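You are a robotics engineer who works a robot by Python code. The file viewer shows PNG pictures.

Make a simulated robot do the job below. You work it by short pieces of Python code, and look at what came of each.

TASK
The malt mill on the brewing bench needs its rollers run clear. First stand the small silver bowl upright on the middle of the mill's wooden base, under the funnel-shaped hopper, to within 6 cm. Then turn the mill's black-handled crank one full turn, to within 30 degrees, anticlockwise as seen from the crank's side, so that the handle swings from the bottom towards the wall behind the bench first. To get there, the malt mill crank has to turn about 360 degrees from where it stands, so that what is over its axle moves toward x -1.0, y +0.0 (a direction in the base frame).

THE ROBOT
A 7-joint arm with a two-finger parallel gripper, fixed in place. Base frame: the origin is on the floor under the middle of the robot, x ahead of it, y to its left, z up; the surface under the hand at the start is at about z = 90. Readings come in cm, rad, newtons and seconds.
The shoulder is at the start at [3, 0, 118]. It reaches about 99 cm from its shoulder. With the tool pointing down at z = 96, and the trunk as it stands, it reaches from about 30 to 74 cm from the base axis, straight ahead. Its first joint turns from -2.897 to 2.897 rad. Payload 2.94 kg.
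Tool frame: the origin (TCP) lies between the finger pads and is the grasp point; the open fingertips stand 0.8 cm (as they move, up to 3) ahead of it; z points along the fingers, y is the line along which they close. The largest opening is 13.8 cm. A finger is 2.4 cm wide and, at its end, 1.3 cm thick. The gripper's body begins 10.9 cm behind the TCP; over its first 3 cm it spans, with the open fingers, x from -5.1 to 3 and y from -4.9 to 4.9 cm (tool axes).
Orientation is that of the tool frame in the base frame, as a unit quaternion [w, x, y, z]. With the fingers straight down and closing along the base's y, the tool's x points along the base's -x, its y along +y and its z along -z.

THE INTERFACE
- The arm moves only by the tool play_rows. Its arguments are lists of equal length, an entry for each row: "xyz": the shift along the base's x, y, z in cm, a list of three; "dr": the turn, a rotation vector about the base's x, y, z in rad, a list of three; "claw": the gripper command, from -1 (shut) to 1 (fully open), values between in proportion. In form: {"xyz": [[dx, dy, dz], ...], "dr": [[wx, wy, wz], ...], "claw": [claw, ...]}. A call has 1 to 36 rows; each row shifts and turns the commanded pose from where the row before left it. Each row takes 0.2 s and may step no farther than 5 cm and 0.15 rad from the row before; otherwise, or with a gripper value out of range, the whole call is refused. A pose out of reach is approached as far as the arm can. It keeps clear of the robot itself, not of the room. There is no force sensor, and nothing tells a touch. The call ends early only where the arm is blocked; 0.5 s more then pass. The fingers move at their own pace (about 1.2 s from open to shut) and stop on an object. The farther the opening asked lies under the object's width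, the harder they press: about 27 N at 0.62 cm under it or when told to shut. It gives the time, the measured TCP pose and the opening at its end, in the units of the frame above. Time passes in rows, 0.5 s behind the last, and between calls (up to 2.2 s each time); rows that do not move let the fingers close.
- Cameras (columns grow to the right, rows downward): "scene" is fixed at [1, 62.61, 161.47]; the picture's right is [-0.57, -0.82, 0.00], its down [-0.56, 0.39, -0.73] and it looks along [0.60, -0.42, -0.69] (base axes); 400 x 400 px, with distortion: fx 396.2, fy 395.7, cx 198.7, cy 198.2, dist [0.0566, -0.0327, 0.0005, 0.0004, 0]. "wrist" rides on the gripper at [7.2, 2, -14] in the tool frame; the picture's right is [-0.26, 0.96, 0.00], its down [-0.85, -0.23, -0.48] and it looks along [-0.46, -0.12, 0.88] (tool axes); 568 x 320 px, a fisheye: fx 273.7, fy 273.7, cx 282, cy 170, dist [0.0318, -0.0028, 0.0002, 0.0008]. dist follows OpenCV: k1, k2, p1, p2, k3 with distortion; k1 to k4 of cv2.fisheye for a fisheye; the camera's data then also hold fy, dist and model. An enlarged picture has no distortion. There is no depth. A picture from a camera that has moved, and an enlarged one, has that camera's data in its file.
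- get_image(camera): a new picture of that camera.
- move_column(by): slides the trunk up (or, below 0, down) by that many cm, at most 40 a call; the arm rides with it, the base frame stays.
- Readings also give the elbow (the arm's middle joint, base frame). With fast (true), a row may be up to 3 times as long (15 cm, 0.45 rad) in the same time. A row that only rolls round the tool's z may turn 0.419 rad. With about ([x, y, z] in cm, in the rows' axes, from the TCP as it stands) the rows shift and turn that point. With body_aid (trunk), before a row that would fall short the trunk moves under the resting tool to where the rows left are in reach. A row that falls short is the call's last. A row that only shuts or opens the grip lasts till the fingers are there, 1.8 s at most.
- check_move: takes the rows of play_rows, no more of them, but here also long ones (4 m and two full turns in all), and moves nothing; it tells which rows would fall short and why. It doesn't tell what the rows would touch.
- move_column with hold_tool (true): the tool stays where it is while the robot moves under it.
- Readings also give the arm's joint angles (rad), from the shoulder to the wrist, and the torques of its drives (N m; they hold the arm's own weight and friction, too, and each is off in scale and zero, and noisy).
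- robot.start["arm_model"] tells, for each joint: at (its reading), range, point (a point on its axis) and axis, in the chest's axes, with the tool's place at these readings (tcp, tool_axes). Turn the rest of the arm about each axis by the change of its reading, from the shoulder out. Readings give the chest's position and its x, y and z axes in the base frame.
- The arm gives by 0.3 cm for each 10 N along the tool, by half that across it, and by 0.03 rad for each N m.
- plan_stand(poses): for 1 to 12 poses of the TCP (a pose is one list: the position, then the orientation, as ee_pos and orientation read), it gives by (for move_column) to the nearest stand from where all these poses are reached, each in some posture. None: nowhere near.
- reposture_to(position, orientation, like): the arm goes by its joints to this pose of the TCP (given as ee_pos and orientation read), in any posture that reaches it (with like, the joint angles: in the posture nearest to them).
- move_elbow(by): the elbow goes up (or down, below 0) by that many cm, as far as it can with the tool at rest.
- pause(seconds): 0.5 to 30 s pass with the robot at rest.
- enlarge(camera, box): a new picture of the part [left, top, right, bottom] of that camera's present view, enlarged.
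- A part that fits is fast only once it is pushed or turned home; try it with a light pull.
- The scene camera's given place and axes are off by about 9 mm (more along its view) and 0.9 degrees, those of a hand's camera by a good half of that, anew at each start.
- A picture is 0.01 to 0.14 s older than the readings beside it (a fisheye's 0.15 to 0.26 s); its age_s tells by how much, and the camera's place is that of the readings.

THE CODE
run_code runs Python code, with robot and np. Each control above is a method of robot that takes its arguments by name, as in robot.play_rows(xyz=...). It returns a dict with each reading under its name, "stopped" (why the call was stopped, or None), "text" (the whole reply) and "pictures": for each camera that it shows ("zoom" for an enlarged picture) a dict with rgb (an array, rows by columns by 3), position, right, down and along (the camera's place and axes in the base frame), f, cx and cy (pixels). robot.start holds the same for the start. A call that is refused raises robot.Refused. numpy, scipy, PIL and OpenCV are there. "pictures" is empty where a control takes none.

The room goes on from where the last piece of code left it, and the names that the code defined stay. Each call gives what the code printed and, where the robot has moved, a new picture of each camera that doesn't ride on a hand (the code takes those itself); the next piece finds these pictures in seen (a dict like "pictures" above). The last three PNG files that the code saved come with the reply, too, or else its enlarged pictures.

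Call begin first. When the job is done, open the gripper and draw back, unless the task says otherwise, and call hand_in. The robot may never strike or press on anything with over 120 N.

Request:
begin()

```text
The code runs in /workdir/runs/start0.
t: 0.0
ee_pos: [49.18, 13.39, 114.27]
orientation: [0.0, -0.001, 1.0, 0.0]
grip_width: 13.78
joint angles: [-0.164, 0.316, 0.15, 1.634, -0.051, 1.196, 0.326]
joint torques: [0.35, -12.66, -0.35, -7.68, -0.19, 0.06, 0.19]
elbow: [17.06, 2.83, 150.79]
trunk travel left (down, up): [-40.0, 5.4]
chest position: [-0.03, 0.03, 117.98]
chest axes: [[1.0, -0.0002, 0.0], [0.0002, 1.0, 0.0], [0.0, 0.0, 1.0]]
at 0 s; pictures: scene
```

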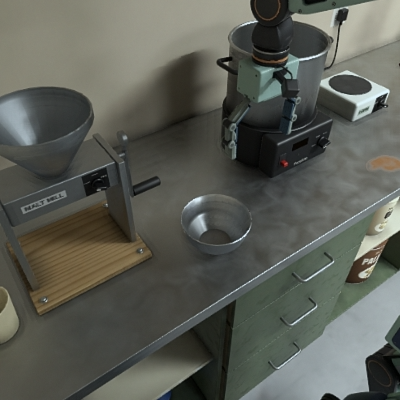

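```python
print(robot.start.keys())
for k,v in robot.start.items():
    if k not in('pictures',): print(k, v)
from PIL import Image
def save(p,name,scale=1):
    im=Image.fromarray(np.asarray(p['rgb']).astype(np.uint8))
    if scale!=1: im=im.resize((int(im.width*scale),int(im.height*scale)),Image.LANCZOS)
    im.save(name)
r=robot.get_image(camera='wrist')
w=r['pictures']['wrist']
print({k:v for k,v in w.items() if k!='rgb'})
save(w,'w.png',2)
z=robot.enlarge(camera='scene',box=[0,70,200,320])['pictures']['zoom']
print({k:v for k,v in z.items() if k!='rgb'}, z['rgb'].shape)
save(z,'z.png')
s=robot.get_image(camera='scene')['pictures']['scene']
print({k:v for k,v in s.items() if k!='rgb'})
save(s,'s.png',2.5)
```

```text
dict_keys(['stopped', 'text', 't', 'ee_pos', 'orientation', 'grip_width', 'joint angles', 'joint torques', 'elbow', 'trunk travel left (down, up)', 'chest position', 'chest axes', 'pictures', 'arm_model'])
stopped None
text t: 0.0
ee_pos: [49.18, 13.39, 114.27]
orientation: [0.0, -0.001, 1.0, 0.0]
grip_width: 13.78
joint angles: [-0.164, 0.316, 0.15, 1.634, -0.051, 1.196, 0.326]
joint torques: [0.35, -12.66, -0.35, -7.68, -0.19, 0.06, 0.19]
elbow: [17.06, 2.83, 150.79]
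trunk travel left (down, up): [-40.0, 5.4]
chest position: [-0.03, 0.03, 117.98]
chest axes: [[1.0, -0.0002, 0.0], [0.0002, 1.0, 0.0], [0.0, 0.0, 1.0]]
t 0.0
ee_pos [49.18, 13.39, 114.27]
orientation [0.0, -0.001, 1.0, 0.0]
grip_width 13.78
joint angles [-0.164, 0.316, 0.15, 1.634, -0.051, 1.196, 0.326]
joint torques [0.35, -12.66, -0.35, -7.68, -0.19, 0.06, 0.19]
elbow [17.06, 2.83, 150.79]
trunk travel left (down, up) [-40.0, 5.4]
chest position [-0.03, 0.03, 117.98]
chest axes [[1.0, -0.0002, 0.0], [0.0002, 1.0, 0.0], [0.0, 0.0, 1.0]]
arm_model {'at': [-0.16458, 0.3166, 0.14992, 1.63328, -0.05027, 1.19503, 0.32585], 'range': [[-2.86234, 2.86234], [-1.46608, 2.05949], [-2.56563, 2.56563], [0.03491, 2.56563], [-2.86234, 2.86234], [-2.00713, 2.00713], [-3.00197, 3.00197]], 'point': [[3.0, 0.0, -14.0], [3.0, 0.0, 0.0], [6.32, 0.55, 10.26], [17.15, 2.87, 33.16], [28.26, 6.44, 32.23], [49.24, 13.52, 23.5], [49.24, 13.52, 16.5]], 'axis': [[0.0, 0.0, -1.0], [-0.1638, 0.9865, 0.0], [0.3072, 0.051, 0.9503], [-0.302, 0.9522, 0.0465], [0.8815, 0.2975, -0.3667], [-0.3198, 0.9475, -0.0002], [0.0003, -0.0001, -1.0]], 'slides': [False, False, False, False, False, False, False], 'tcp': [49.25, 13.51, -3.7], 'tool_axes': [[-1.0, 0.0003, -0.0003], [0.0003, 1.0, -0.0001], [0.0003, -0.0001, -1.0]]}
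{'position': array([ 42.02,  15.48, 128.09]), 'right': array([0.2627, 0.9649, 0.0017]), 'down': array([ 0.8479, -0.2316,  0.4768]), 'along': array([ 0.4604, -0.1238, -0.879 ]), 'f': 273.7, 'cx': 282.0, 'cy': 170.0, 'fy': 273.7, 'dist': array([ 0.0318, -0.0028,  0.0002,  0.0008]), 'model': 'fisheye', 'age_s': 0.259}
{'position': array([  1.  ,  62.61, 161.47]), 'right': array([-0.5723, -0.82  ,  0.    ]), 'down': array([-0.5633,  0.3931, -0.7267]), 'along': array([ 0.596 , -0.4159, -0.6869]), 'f': 636.4, 'cx': 321.7, 'cy': 205.1, 'age_s': 0.035} (400, 400, 3)
{'position': array([  1.  ,  62.61, 161.47]), 'right': array([-0.5723, -0.82  ,  0.    ]), 'down': array([-0.5633,  0.3931, -0.7267]), 'along': array([ 0.596 , -0.4159, -0.6869]), 'f': 396.2, 'cx': 198.7, 'cy': 198.2, 'fy': 395.7, 'dist': array([ 0.0566, -0.0327,  0.0005,  0.0004,  0.    ]), 'model': 'radial', 'age_s': 0.035}
at 0 s; pictures: w.png, z.png, s.png
```

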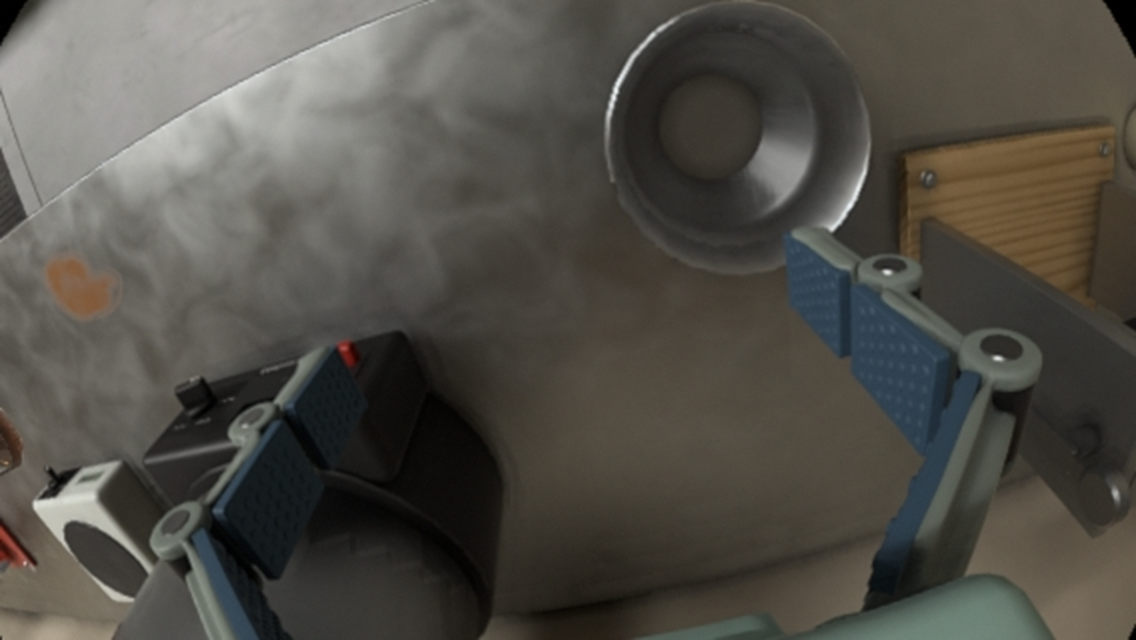

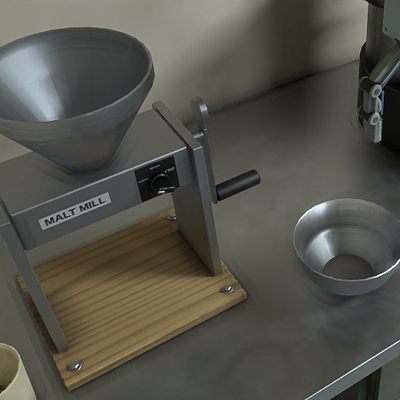

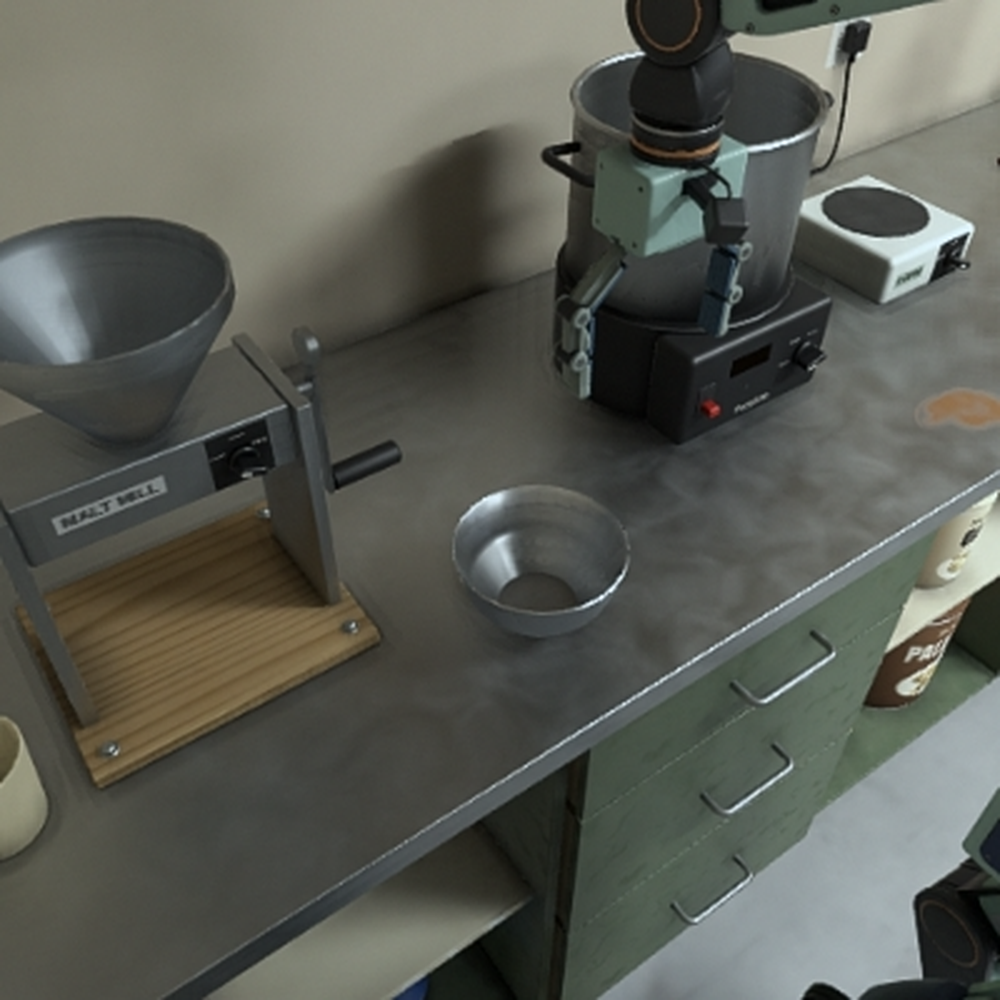

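```python
import cv2
from scipy.spatial.transform import Rotation as R
def ray(p,u,v):
    fx=p['f']; fy=p.get('fy',fx)
    K=np.array([[fx,0,p['cx']],[0,fy,p['cy']],[0,0,1]],float)
    pt=np.array([[[u,v]]],float)
    if p.get('model')=='fisheye':
        x,y=cv2.fisheye.undistortPoints(pt,K,np.array(p['dist'],float).reshape(4,1))[0,0]
    elif p.get('dist') is not None:
        x,y=cv2.undistortPoints(pt,K,np.array(p['dist'],float))[0,0]
    else:
        x,y=(u-p['cx'])/fx,(v-p['cy'])/fy
    d=x*np.array(p['right'])+y*np.array(p['down'])+np.array(p['along'])
    return np.array(p['position'],float),d/np.linalg.norm(d)
def onz(p,u,v,z):
    o,d=ray(p,u,v); return o+d*(z-o[2])/d[2]
def onplane(p,u,v,ax,val):
    o,d=ray(p,u,v); return o+d*(val-o[ax])/d[ax]
def proj(p,P):
    P=np.atleast_2d(np.array(P,float))-np.array(p['position'])
    c=np.stack([P@np.array(p['right']),P@np.array(p['down']),P@np.array(p['along'])],1)
    fx=p['f']; fy=p.get('fy',fx)
    if p.get('model')=='fisheye':
        r=np.hypot(c[:,0],c[:,1]); th=np.arctan2(r,c[:,2]); k=p['dist']
        td=th*(1+k[0]*th**2+k[1]*th**4+k[2]*th**6+k[3]*th**8)
        return np.stack([fx*td*c[:,0]/r+p['cx'],fy*td*c[:,1]/r+p['cy']],1)
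    K=np.array([[fx,0,p['cx']],[0,fy,p['cy']],[0,0,1]],float)
    dist=np.array(p['dist'],float) if p.get('dist') is not None else np.zeros(5)
    return cv2.projectPoints(c,np.zeros(3),np.zeros(3),K,dist)[0][:,0]
def tri(rays):
    A=np.zeros((3,3));b=np.zeros(3)
    for o,d in rays:
        M=np.eye(3)-np.outer(d,d);A+=M;b+=M@o
    P=np.linalg.solve(A,b)
    return P,[round(float(np.linalg.norm(np.cross(P-o,d))),2) for o,d in rays]
w0=w; s0=s
np.set_printoptions(precision=2,suppress=True)
zc=robot.enlarge(camera='scene',box=[85,120,175,210])['pictures']['zoom']; save(zc,'zc.png',2)
zb=robot.enlarge(camera='scene',box=[170,180,265,275])['pictures']['zoom']; save(zb,'zb.png',2)
zm=robot.enlarge(camera='scene',box=[0,160,170,330])['pictures']['zoom']; save(zm,'zm.png',2)
print('screw fr',tri([ray(w0,927/2,178/2),ray(s0,350/2.5,627/2.5)]))
print('screw fl',tri([ray(w0,1104/2,149/2),ray(s0,110/2.5,749/2.5)]))
print('bowl bottom',tri([ray(w0,710/2,127/2),ray(s0,537/2.5,600/2.5)]))
print('bowl rim c',tri([ray(w0,738/2,137/2),ray(s0,541/2.5,548/2.5)]))
print('red',tri([ray(w0,347/2,352/2),ray(s0,710/2.5,408/2.5)]))
print('cw',tri([ray(w0,1103/2,495/2),ray(s0,306/2.5,345/2.5)]))
```

```text
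screw fr (array([55.05, 40.9 , 91.42]), [0.11, 0.11])
screw fl (array([55.04, 62.66, 91.64]), [0.02, 0.02])
bowl bottom (array([48.66, 24.42, 90.15]), [0.29, 0.29])
bowl rim c (array([48.42, 24.32, 97.32]), [0.37, 0.37])
red (array([56.18, -4.13, 95.47]), [0.4, 0.4])
cw (array([ 63.89,  37.35, 115.79]), [0.12, 0.12])
at 0 s; pictures: zc.png, zb.png, zm.png
```

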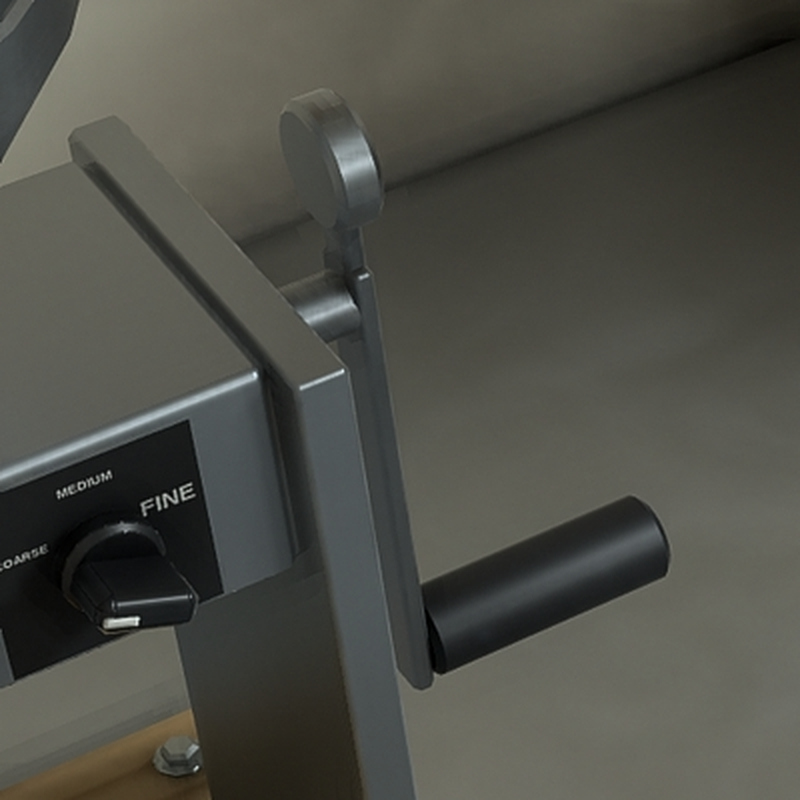

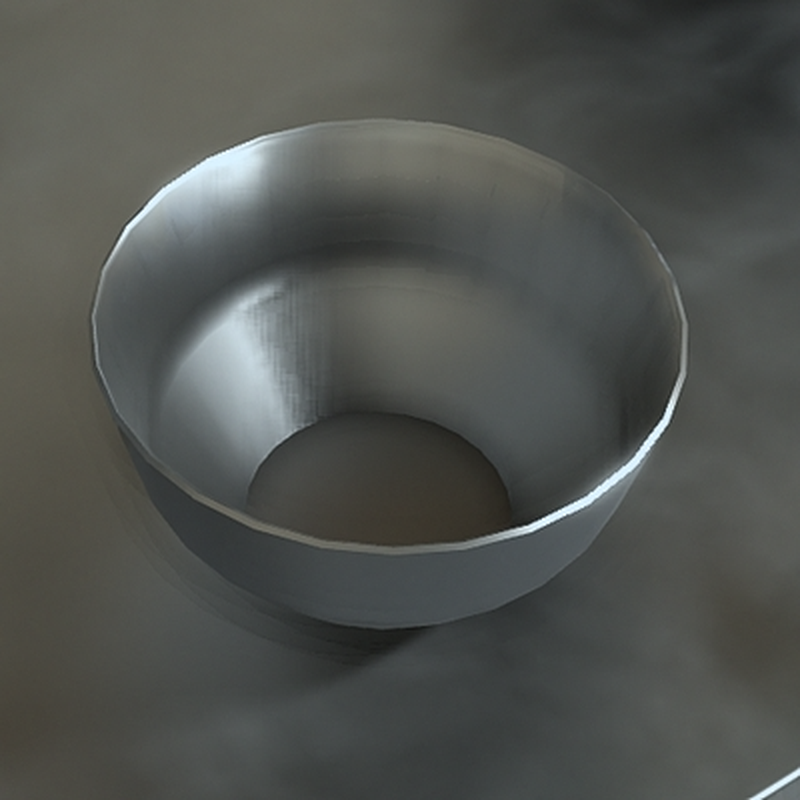

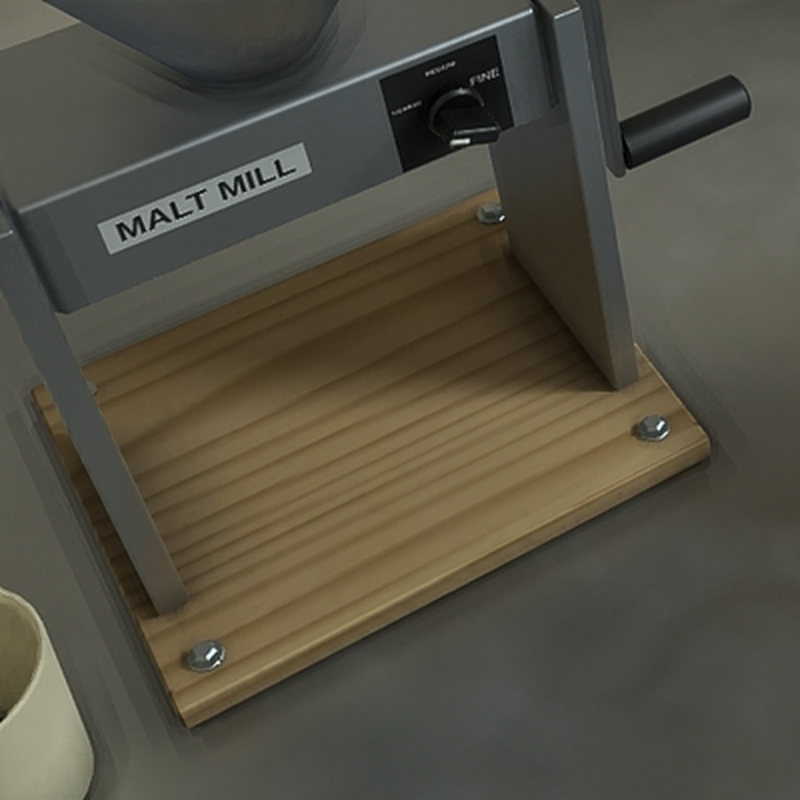

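```python
def q2R(q): return R.from_quat([q[1],q[2],q[3],q[0]])
def R2q(r):
    q=r.as_quat(); return [float(q[3]),float(q[0]),float(q[1]),float(q[2])]
st={'r':robot.start,'claw':1.0}
def cur(): 
    r=st['r']; return np.array(r['ee_pos'],float),q2R(r['orientation'])
def show(r):
    print('pos',r['ee_pos'],'q',r['orientation'],'grip',r['grip_width'],'stopped',r['stopped'])
    print('  joints',r['joint angles'],'elbow',r['elbow'],'tq',r['joint torques'],'trunk',r['trunk travel left (down, up)'])
def rows_to(p,Rt=None,step=2.5,astep=0.1,start=None):
    p0,R0=start if start is not None else cur()
    if Rt is None: Rt=R0
    d=np.array(p,float)-p0; rv=(Rt*R0.inv()).as_rotvec()
    n=int(max(1,np.ceil(np.linalg.norm(d)/step),np.ceil(np.linalg.norm(rv)/astep)))
    return [list(map(float,d/n))]*n,[list(map(float,rv/n))]*n
def play(xyz,dr,claw=None,**kw):
    if claw is None: claw=st['claw']
    cl=[float(claw)]*len(xyz) if np.isscalar(claw) else [float(c) for c in claw]
    for i in range(0,len(xyz),36):
        r=robot.play_rows(xyz=xyz[i:i+36],dr=dr[i:i+36],claw=cl[i:i+36],**kw)
        st['r']=r; st['claw']=cl[min(i+35,len(cl)-1)]
        if r['stopped']: print(r['text']); break
    return r
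def go(p,Rt=None,claw=None,step=2.5,astep=0.1,**kw):
    xyz,dr=rows_to(p,Rt,step,astep)
    r=play(xyz,dr,claw,**kw); show(r); return r
def chk(p,Rt=None,start=None):
    xyz,dr=rows_to(p,Rt,10,0.4,start)
    r=robot.check_move(xyz=xyz,dr=dr,claw=[st['claw']]*len(xyz)); print(r['text']); return r
def wr(name=None,sc=2):
    p=robot.get_image(camera='wrist')['pictures']['wrist']
    if name: save(p,name,sc)
    return p
def sc(name=None,s=2.5):
    p=robot.get_image(camera='scene')['pictures']['scene']
    if name: save(p,name,s)
    return p
def zoom(cam,box,name,s=2):
    p=robot.enlarge(camera=cam,box=box)['pictures']['zoom']; save(p,name,s); return p
def frame(z,y):
    z=np.array(z,float);z/=np.linalg.norm(z);y=np.array(y,float);y-=z*(y@z);y/=np.linalg.norm(y)
    return R.from_matrix(np.stack([np.cross(y,z),y,z],1))
Rd=frame([0,0,-1],[0,1,0])
R1=R.from_rotvec([0,0,0.35])*R.from_rotvec([0,-0.5,0])*Rd
print(R1.as_matrix())
chk([42,36,113],R1)
```

```text
[[-0.82 -0.34  0.45]
 [-0.3   0.94  0.16]
 [-0.48  0.   -0.88]]
every row is in reach
at 0 s; pictures: scene
```

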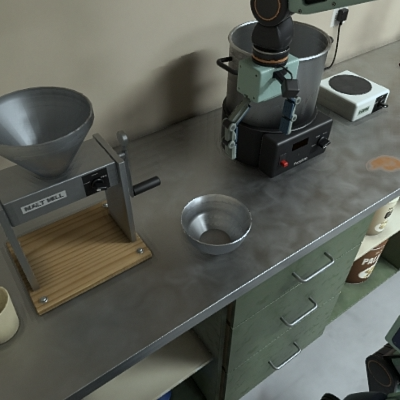

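```python
go([42,36,113],R1)
w1=wr('w1.png')
```

```text
pos [41.95, 36.09, 112.81] q [0.243, -0.169, 0.954, 0.045] grip 13.78 stopped None
  joints [-0.614, 0.195, 0.281, 1.95, -0.518, 0.627, 0.895] elbow [10.82, 6.5, 152.72] tq [0.89, -11.5, 0.05, -7.84, -0.46, -0.61, 0.16] trunk [-40.0, 5.4]
at 3 s; pictures: scene, w1.png
```

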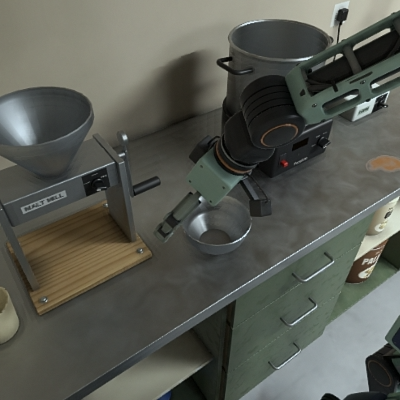

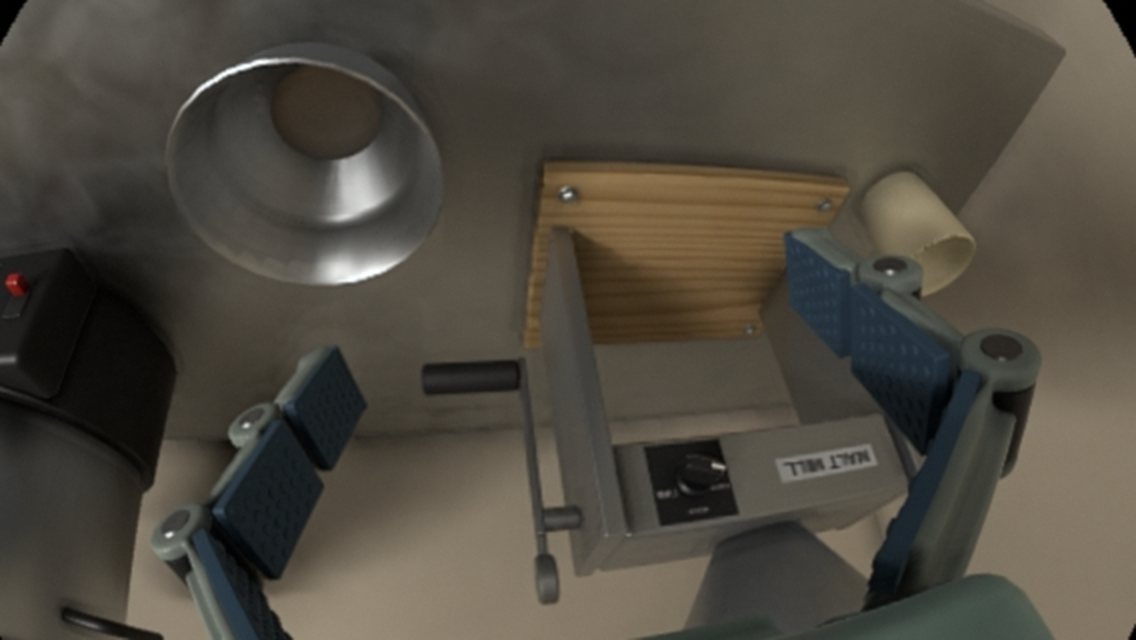

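```python
z1c=zoom('wrist',[190,160,340,310],'a.png',2.5)
z1b=zoom('wrist',[250,60,450,260],'b.png',2.5)
z1w=zoom('wrist',[70,5,230,165],'c.png',2.5)
for z in (z1c,z1b,z1w): print(z['rgb'].shape,{k:v for k,v in z.items() if k!='rgb'})
```

```text
(568, 568, 3) {'position': array([ 29.16,  33.58, 121.66]), 'right': array([-0.11,  0.99,  0.13]), 'down': array([ 0.57, -0.04,  0.82]), 'along': array([ 0.82,  0.17, -0.55]), 'f': 922.0, 'cx': 351.1, 'cy': 34.8, 'age_s': 0.26}
(568, 568, 3) {'position': array([ 29.16,  33.58, 121.66]), 'right': array([-0.11,  0.99,  0.13]), 'down': array([ 0.57, -0.04,  0.82]), 'along': array([ 0.82,  0.17, -0.55]), 'f': 653.4, 'cx': 83.3, 'cy': 315.1, 'age_s': 0.26}
(568, 568, 3) {'position': array([ 29.16,  33.58, 121.66]), 'right': array([-0.11,  0.99,  0.13]), 'down': array([ 0.57, -0.04,  0.82]), 'along': array([ 0.82,  0.17, -0.55]), 'f': 614.8, 'cx': 686.0, 'cy': 556.6, 'age_s': 0.26}
at 3 s; pictures: a.png, b.png, c.png
```

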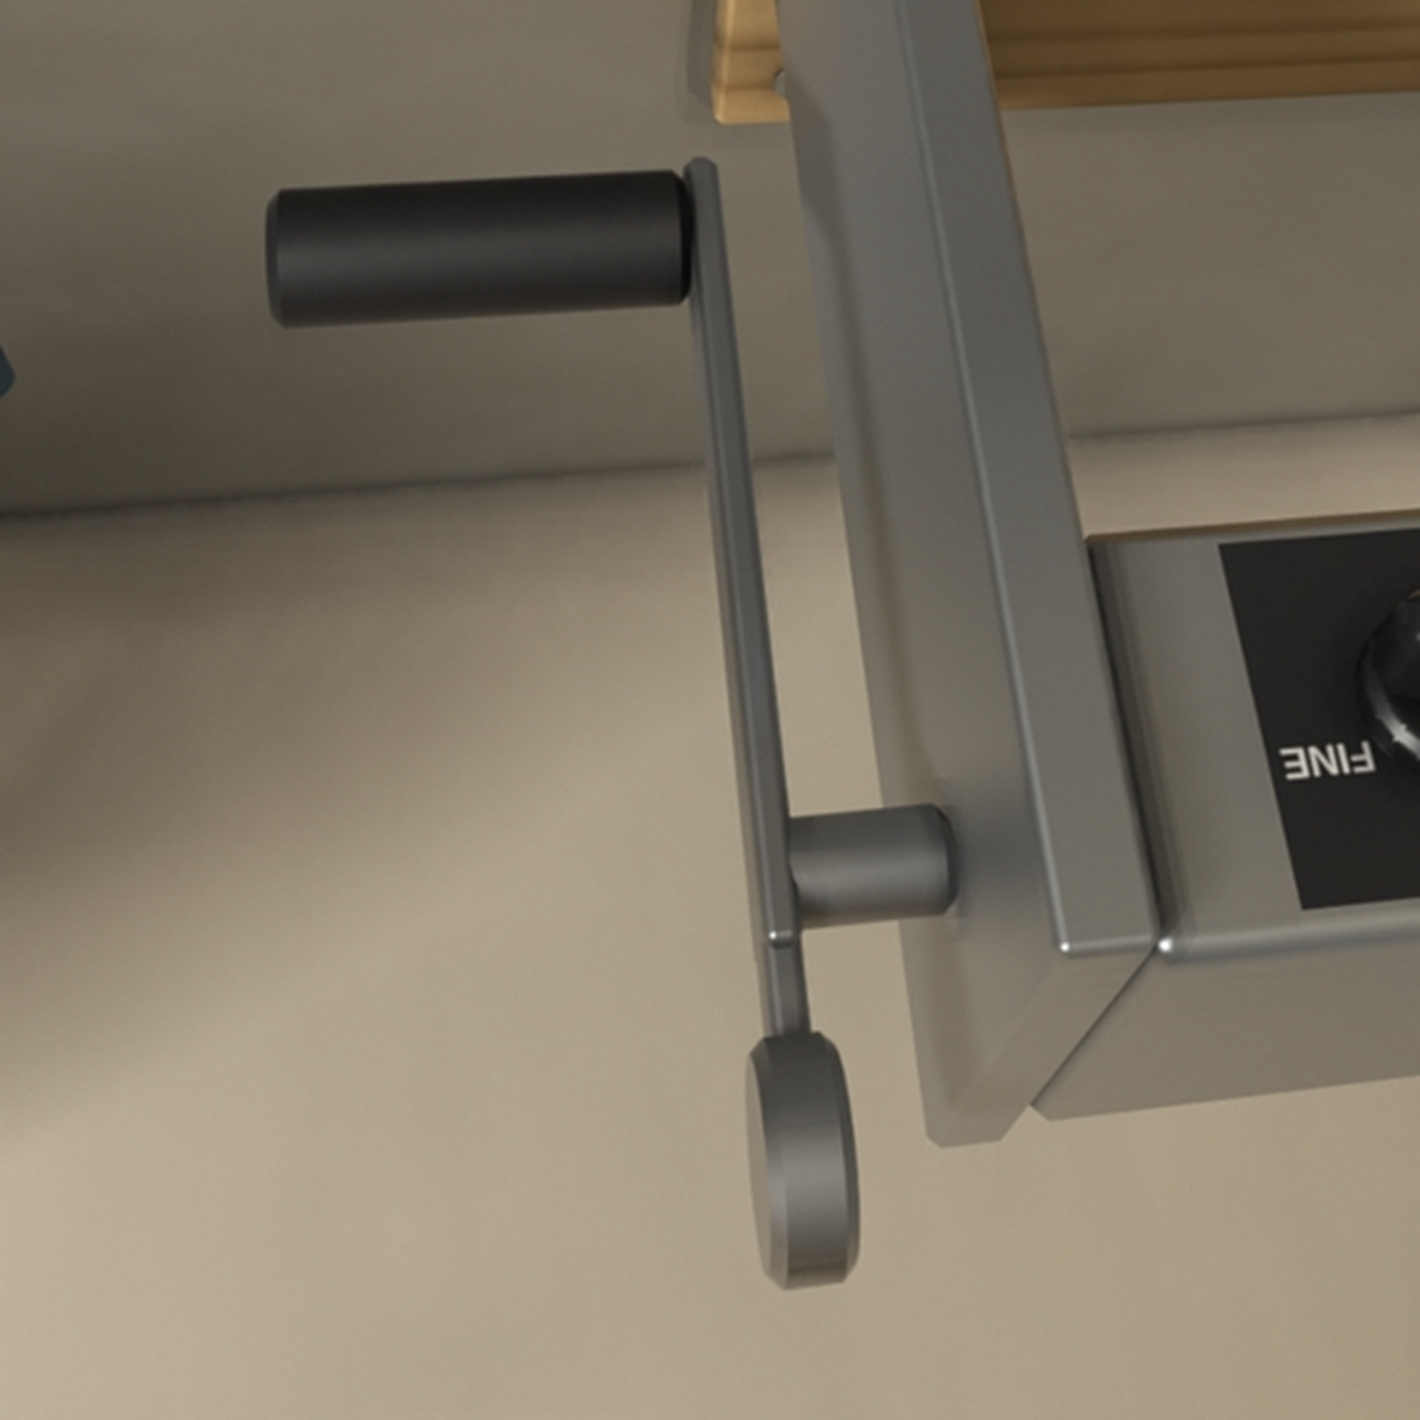

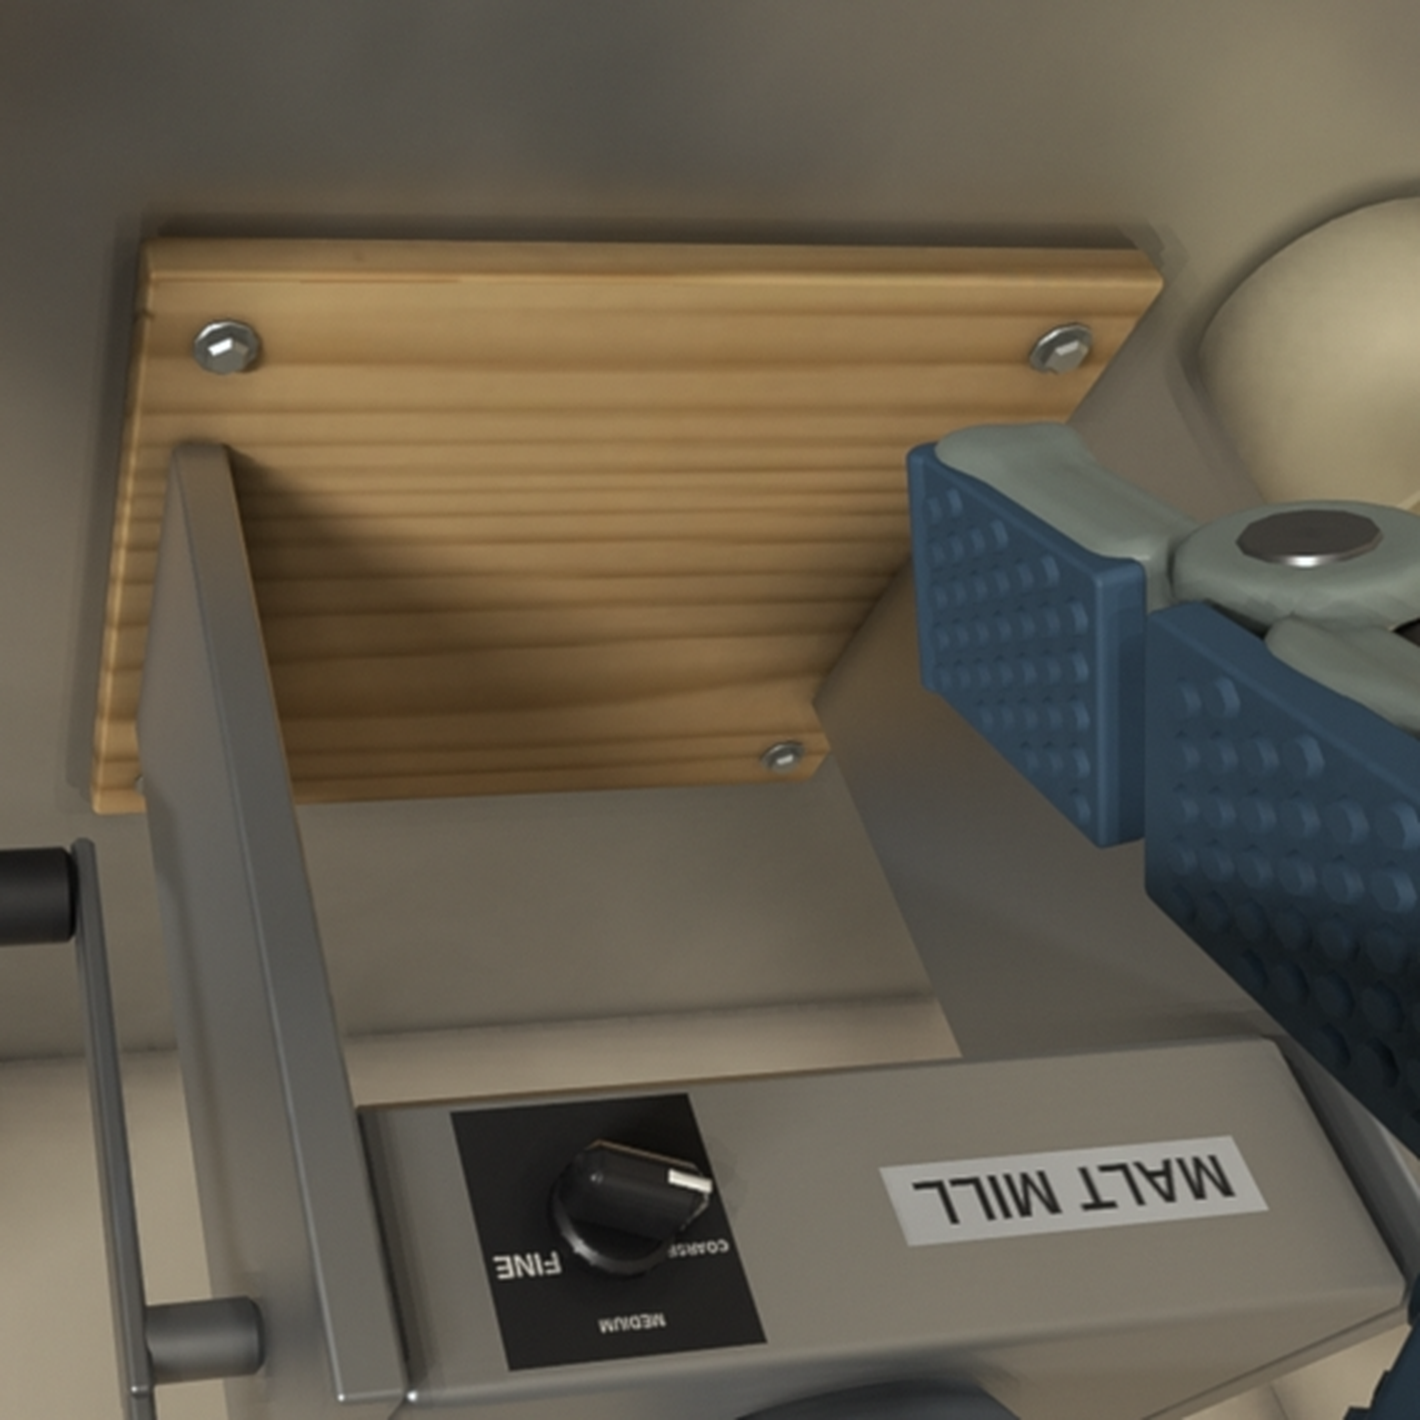

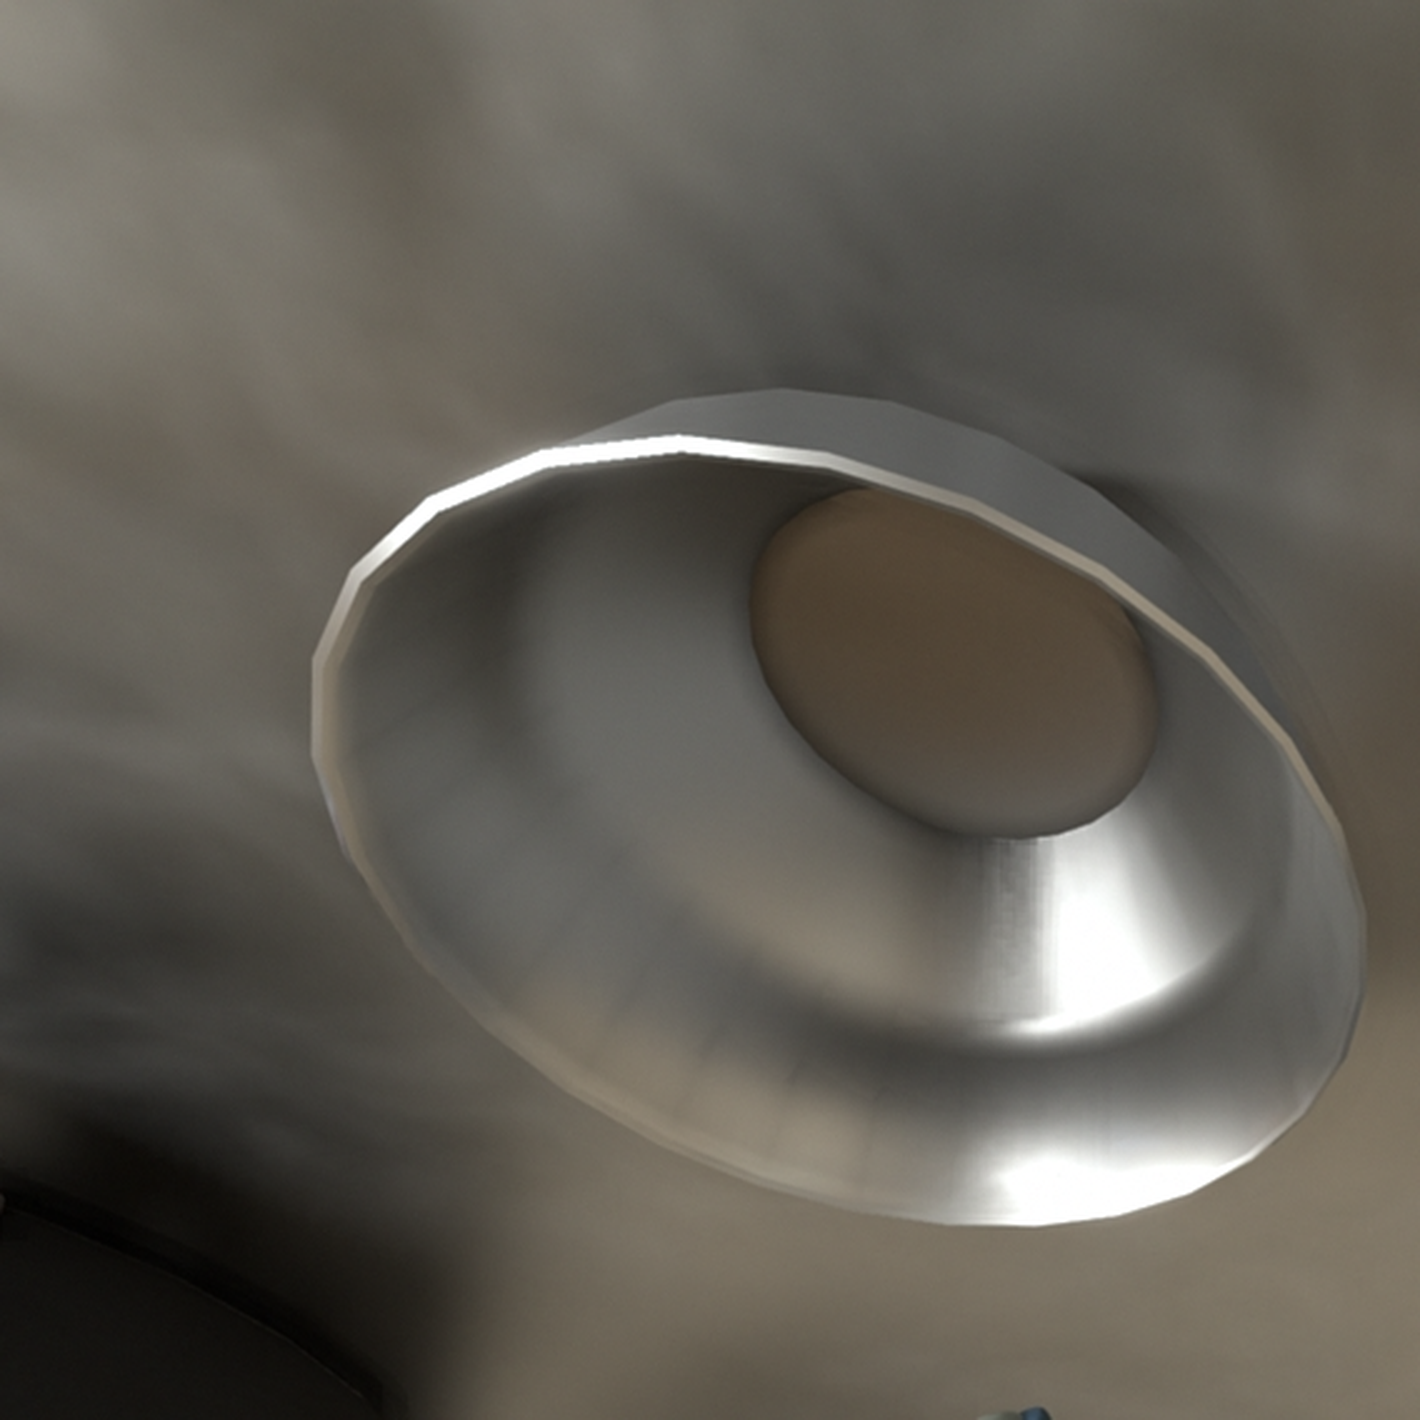

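```python
def rz(p,U,V,s): return ray(p,(U+.5)/s-.5,(V+.5)/s-.5)
pts={
'screw fr':[rz(w0,927,178,2),rz(zm,652,428,2),rz(z1b,226,348,2.5)],
'screw fl':[rz(w0,1104,149,2),rz(zm,206,655,2),rz(z1b,1062,348,2.5)],
'screw bl':[rz(zm,85,388,2),rz(z1b,783,757,2.5)],
'plate top front outer':[rz(zc,345,372,2),rz(z1c,1065,947,2.5)],
'plate top front inner':[rz(zc,302,387,2),rz(z1c,1150,943,2.5)],
'knob plate bl(img)':[rz(zm,402,173,2),rz(z1b,688,1094,2.5)],
'knob plate tl':[rz(zm,379,79,2),rz(z1b,766,1342,2.5)],
'knob plate tr':[rz(zm,495,35,2),rz(z1b,510,1370,2.5)],
'knob plate br':[rz(zm,512,126,2),rz(z1b,451,1112,2.5)],
'knob tip':[rz(zm,460,143,2),rz(z1b,690,1181,2.5)],
'label bl':[rz(zm,109,254,2),rz(z1b,1232,1136,2.5)],
'body bottom left':[rz(zm,65,313,2),rz(z1b,1273,1038,2.5)],
'handle end':[rz(zc,650,535,2),rz(z1c,272,258,2.5)],
'handle root':[rz(zc,428,630,2),rz(z1c,688,238,2.5)],
'cw':[rz(zc,330,158,2),rz(z1c,803,1162,2.5)],
'arm top corner':[rz(zc,363,274,2),rz(z1c,775,937,2.5)],
'base fr top':[rz(zm,708,440,2),rz(z1b,152,275,2.5)],
'base fl top':[rz(zm,185,712,2),rz(z1b,1162,281,2.5)],
'base fr bot':[rz(zm,709,458,2),rz(z1b,148,240,2.5)],
'plate foot R inner':[rz(zm,615,390,2),rz(z1b,225,445,2.5)],
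}
for k,v in pts.items(): print(k,*tri(v))
from scipy.optimize import least_squares
rim=[(z1w,2.5,[(313,660),(352,572),(428,498),(540,452),(680,437),(830,455),(975,502),(1105,570),(1210,650),(1290,742),(1342,835),(1366,920),(1363,995),(1343,1062),(1305,1115),(1192,1193),(1040,1226),(860,1210),(660,1141),(490,1031),(355,868),(312,757)]),
(zb,2,[(92,315),(103,268),(128,222),(165,185),(212,156),(265,135),(322,123),(385,119),(445,124),(560,163),(645,232),(688,325),(684,375),(668,422),(635,468),(590,505),(530,535),(463,552),(390,556),(318,548),(250,528),(190,497),(140,457),(97,365)]),
(w0,2,[(606,130),(630,62),(690,10),(800,20),(850,70),(871,145),(850,212),(740,274),(660,247),(620,195)])]
def rimres(x,sets):
    out=[]
    for p,s,L in sets:
        for U,V in L:
            o,d=rz(p,U,V,s); P=o+d*(x[2]-o[2])/d[2]
            out.append(np.hypot(*(P[:2]-x[:2]))-x[3])
    return out
for sets in (rim,[rim[0],rim[2]],rim[:2]):
    f=least_squares(rimres,[48.5,24.3,97,7.5],args=(sets,)); print(f.x,np.std(f.fun))
print('wall',onz(z1c,100/2.5,510/2.5,90),onz(z1c,1400/2.5,415/2.5,90))
print('base back',onz(z1b,98/2.5,812/2.5,91.5),onz(z1b,815/2.5,778/2.5,91.5))
```

```text
screw fr [55.1  40.94 91.33] [0.18, 0.24, 0.07]
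screw fl [54.96 62.8  91.56] [0.1, 0.19, 0.24]
screw bl [72.49 62.52 92.03] [0.16, 0.16]
plate top front outer [ 57.89  40.16 114.86] [0.11, 0.11]
plate top front inner [ 57.84  41.2  114.95] [0.09, 0.09]
knob plate bl(img) [ 58.78  48.51 109.51] [0.02, 0.02]
knob plate tl [ 58.67  48.46 114.56] [0.02, 0.02]
knob plate tr [ 58.72  43.52 114.51] [0.09, 0.09]
knob plate br [ 58.96  43.54 109.42] [0.04, 0.04]
knob tip [ 56.07  46.68 112.26] [0.04, 0.04]
label bl [ 58.56  59.83 111.51] [0.06, 0.06]
body bottom left [ 58.71  62.06 109.42] [0.13, 0.13]
handle end [ 64.57  29.81 100.49] [0.14, 0.14]
handle root [ 63.74  36.84 101.16] [0.02, 0.02]
cw [ 63.74  37.35 115.96] [0.15, 0.15]
arm top corner [ 63.19  37.22 113.04] [0.16, 0.16]
base fr top [53.45 39.01 90.84] [0.1, 0.1]
base fl top [52.73 64.39 91.64] [0.17, 0.17]
base fr bot [53.49 39.07 89.5 ] [0.09, 0.09]
plate foot R inner [58.52 41.3  91.14] [0.12, 0.12]
[48.54 24.39 97.83  8.  ] 0.20725552717182277
[48.3  24.28 98.02  7.99] 0.1213024866784012
[48.7  24.29 97.64  8.05] 0.21748667882554415
wall [97.08 21.23 90.  ] [96.55 63.25 90.  ]
base back [74.68 38.98 91.5 ] [74.46 64.89 91.5 ]
at 3 s; pictures: none, as the robot has not moved
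```

```python
def fitc(sets,x0):
    f=least_squares(rimres,x0,args=(sets,)); return f.x,np.std(f.fun)
# per-camera centre from rim at z=97.8
cen={}
for nm,S in zip(('z1w','zb','w0'),rim):
    f=least_squares(lambda x:rimres([x[0],x[1],97.8,x[2]],[S]),[48,24,8]); cen[nm]=f.x; print(nm,f.x)
def rz_fit(nm,p,s,L):
    c=cen[nm]
    f=least_squares(lambda x:rimres([c[0],c[1],x[0],x[1]],[(p,s,L)]),[94,6.5]); print(nm,'z,r',f.x,np.std(f.fun))
rz_fit('z1w',z1w,2.5,[(680,400),(783,389),(890,401),(1000,438),(1095,490),(1180,555)])
rz_fit('zb',zb,2,[(160,520),(215,575),(300,615),(390,629),(480,615),(560,572),(615,515)])
print('inner knee')
rz_fit('z1w',z1w,2.5,[(525,620),(560,770),(700,930),(850,1010),(1030,1050),(1200,985),(1285,870)])
rz_fit('zb',zb,2,[(155,400),(200,315),(290,262),(390,245),(500,270),(590,345),(625,430)])
print('bottom')
rz_fit('z1w',z1w,2.5,[(750,600),(780,520),(860,488),(790,725),(900,810),(1020,838),(1120,805),(1160,715),(1140,630)])
rz_fit('zb',zb,2,[(246,500),(270,452),(320,420),(375,411),(440,425),(495,470),(513,520)])
c=cen['z1w']
for U,V in [(783,389),(890,401)]:
    for z in (93,93.5,94,94.5,95):
        o,d=rz(z1w,U,V,2.5);P=o+d*(z-o[2])/d[2];print(z,np.hypot(*(P[:2]-c[:2])).round(2),end='; ')
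    print()
f=least_squares(lambda x:rimres([63.8,51.8,x[0],x[1]],[(s0,2.5,[(0,243),(60,221),(120,215),(190,228),(228,262),(233,290),(200,325),(140,355),(70,367),(0,362)])]),[128,10]);print('hopper',f.x,np.std(f.fun))
```

```text
z1w [48.44 24.15  8.11]
zb [48.72 24.63  7.91]
w0 [48.49 24.41  7.94]
z1w z,r [93.46  6.9 ] 0.022551335252565603
zb z,r [93.5   6.74] 0.04920757709988144
inner knee
z1w z,r [93.79  6.47] 0.10748908704480523
zb z,r [94.32  6.33] 0.10374103798386643
bottom
z1w z,r [89.97  3.84] 0.03637540808781581
zb z,r [90.25  3.72] 0.049678318031031614
93 6.69; 93.5 6.9; 94 7.11; 94.5 7.33; 95 7.55; 
93 6.67; 93.5 6.92; 94 7.16; 94.5 7.41; 95 7.65; 
hopper [126.24   9.41] 0.21777827146365786
at 3 s; pictures: none, as the robot has not moved
```

```python
R2=R.from_rotvec([0,0,0.35])*R.from_rotvec([0,-1.05,0])*Rd
chk([47,47,106],R2)
go([47,47,106],R2,claw=-0.5)
w2=wr('w2.png')
zs=zoom('scene',[80,180,240,340],'zs.png')
```

```text
every row is in reach
pos [46.98, 46.87, 106.28] q [0.492, -0.148, 0.854, 0.084] grip 3.45 stopped None
  joints [-1.086, 0.56, -0.03, 1.972, -1.976, 0.658, 2.496] elbow [13.25, 19.41, 146.58] tq [0.79, -15.17, -1.28, -6.02, -0.77, 1.25, 0.25] trunk [-40.0, 5.4]
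at 4 s; pictures: scene, w2.png, zs.png
```

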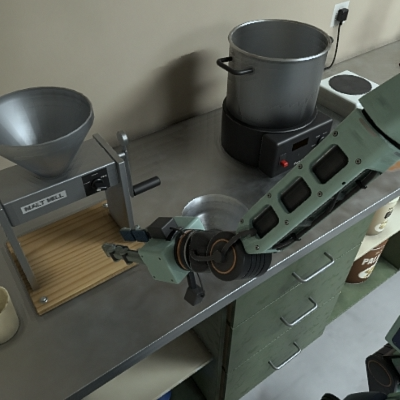

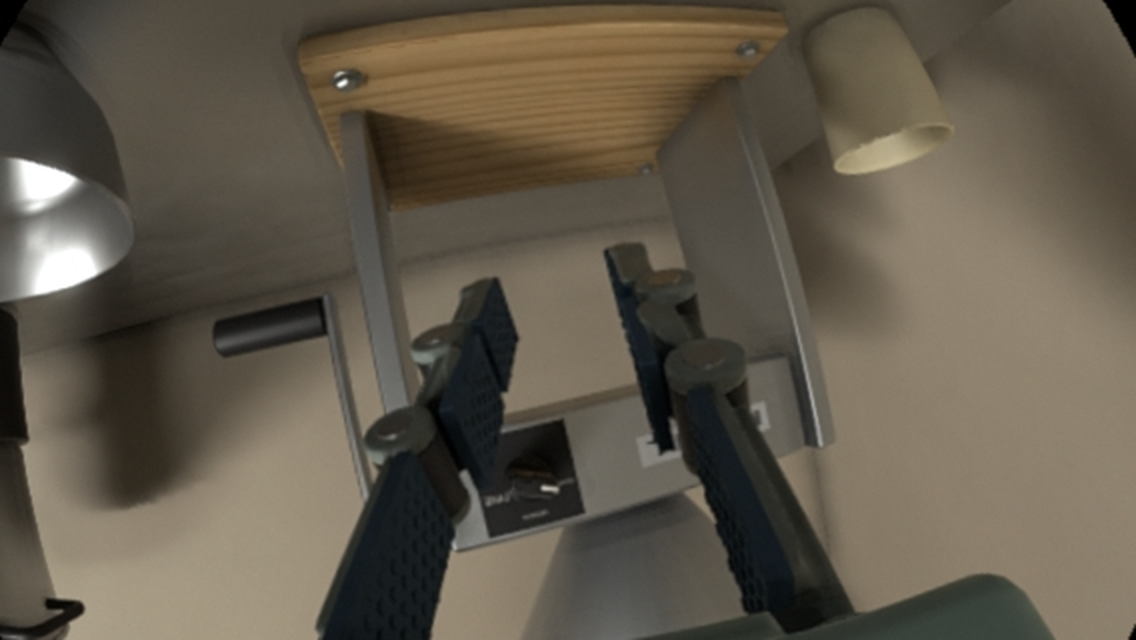

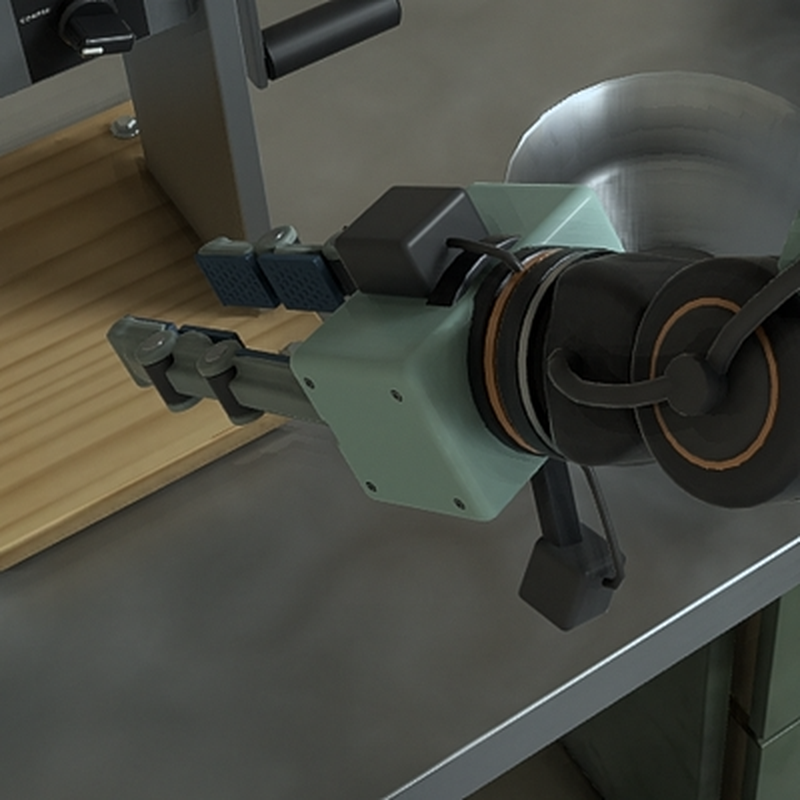

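```python
p,Rc=cur()
def totool(P): return Rc.inv().apply(np.array(P)-p)
# pad corners on camera side (+x tool = 1.2): intersect with tool plane x=1.2
for nm,(U,V) in {'L tip':(498,279),'L pad back':(506,390),'R tip':(605,248)}.items():
    o,d=rz(w2,U,V,2); o=totool(o); d=Rc.inv().apply(d)
    print(nm,o+d*(1.2-o[0])/d[0])
z2c=zoom('wrist',[90,125,220,255],'a.png',2)
z2h=zoom('wrist',[180,190,310,320],'b.png',2)
print('screw fr',tri(pts['screw fr']+[rz(w2,347,80,2)]))
print('screw fl',tri(pts['screw fl']+[rz(w2,749,49,2)]))
print('screw bl',tri(pts['screw bl']+[rz(w2,647,169,2)]))
print('wrist only fr',tri([pts['screw fr'][0],pts['screw fr'][2],rz(w2,347,80,2)]))
print('wrist only fl',tri([pts['screw fl'][0],pts['screw fl'][2],rz(w2,749,49,2)]))
```

```text
L tip [ 1.2  -1.8   2.72]
L pad back [ 1.2  -0.83 -4.22]
R tip [1.2  1.84 3.04]
screw fr (array([55.13, 41.02, 91.38]), [0.25, 0.17, 0.16, 0.28])
screw fl (array([54.85, 62.83, 91.78]), [0.31, 0.16, 0.24, 0.41])
screw bl (array([71.97, 62.48, 92.56]), [0.13, 0.39, 0.32])
wrist only fr (array([55.07, 41.02, 91.36]), [0.2, 0.13, 0.32])
wrist only fl (array([54.98, 63.08, 91.56]), [0.27, 0.21, 0.42])
at 4 s; pictures: a.png, b.png
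```

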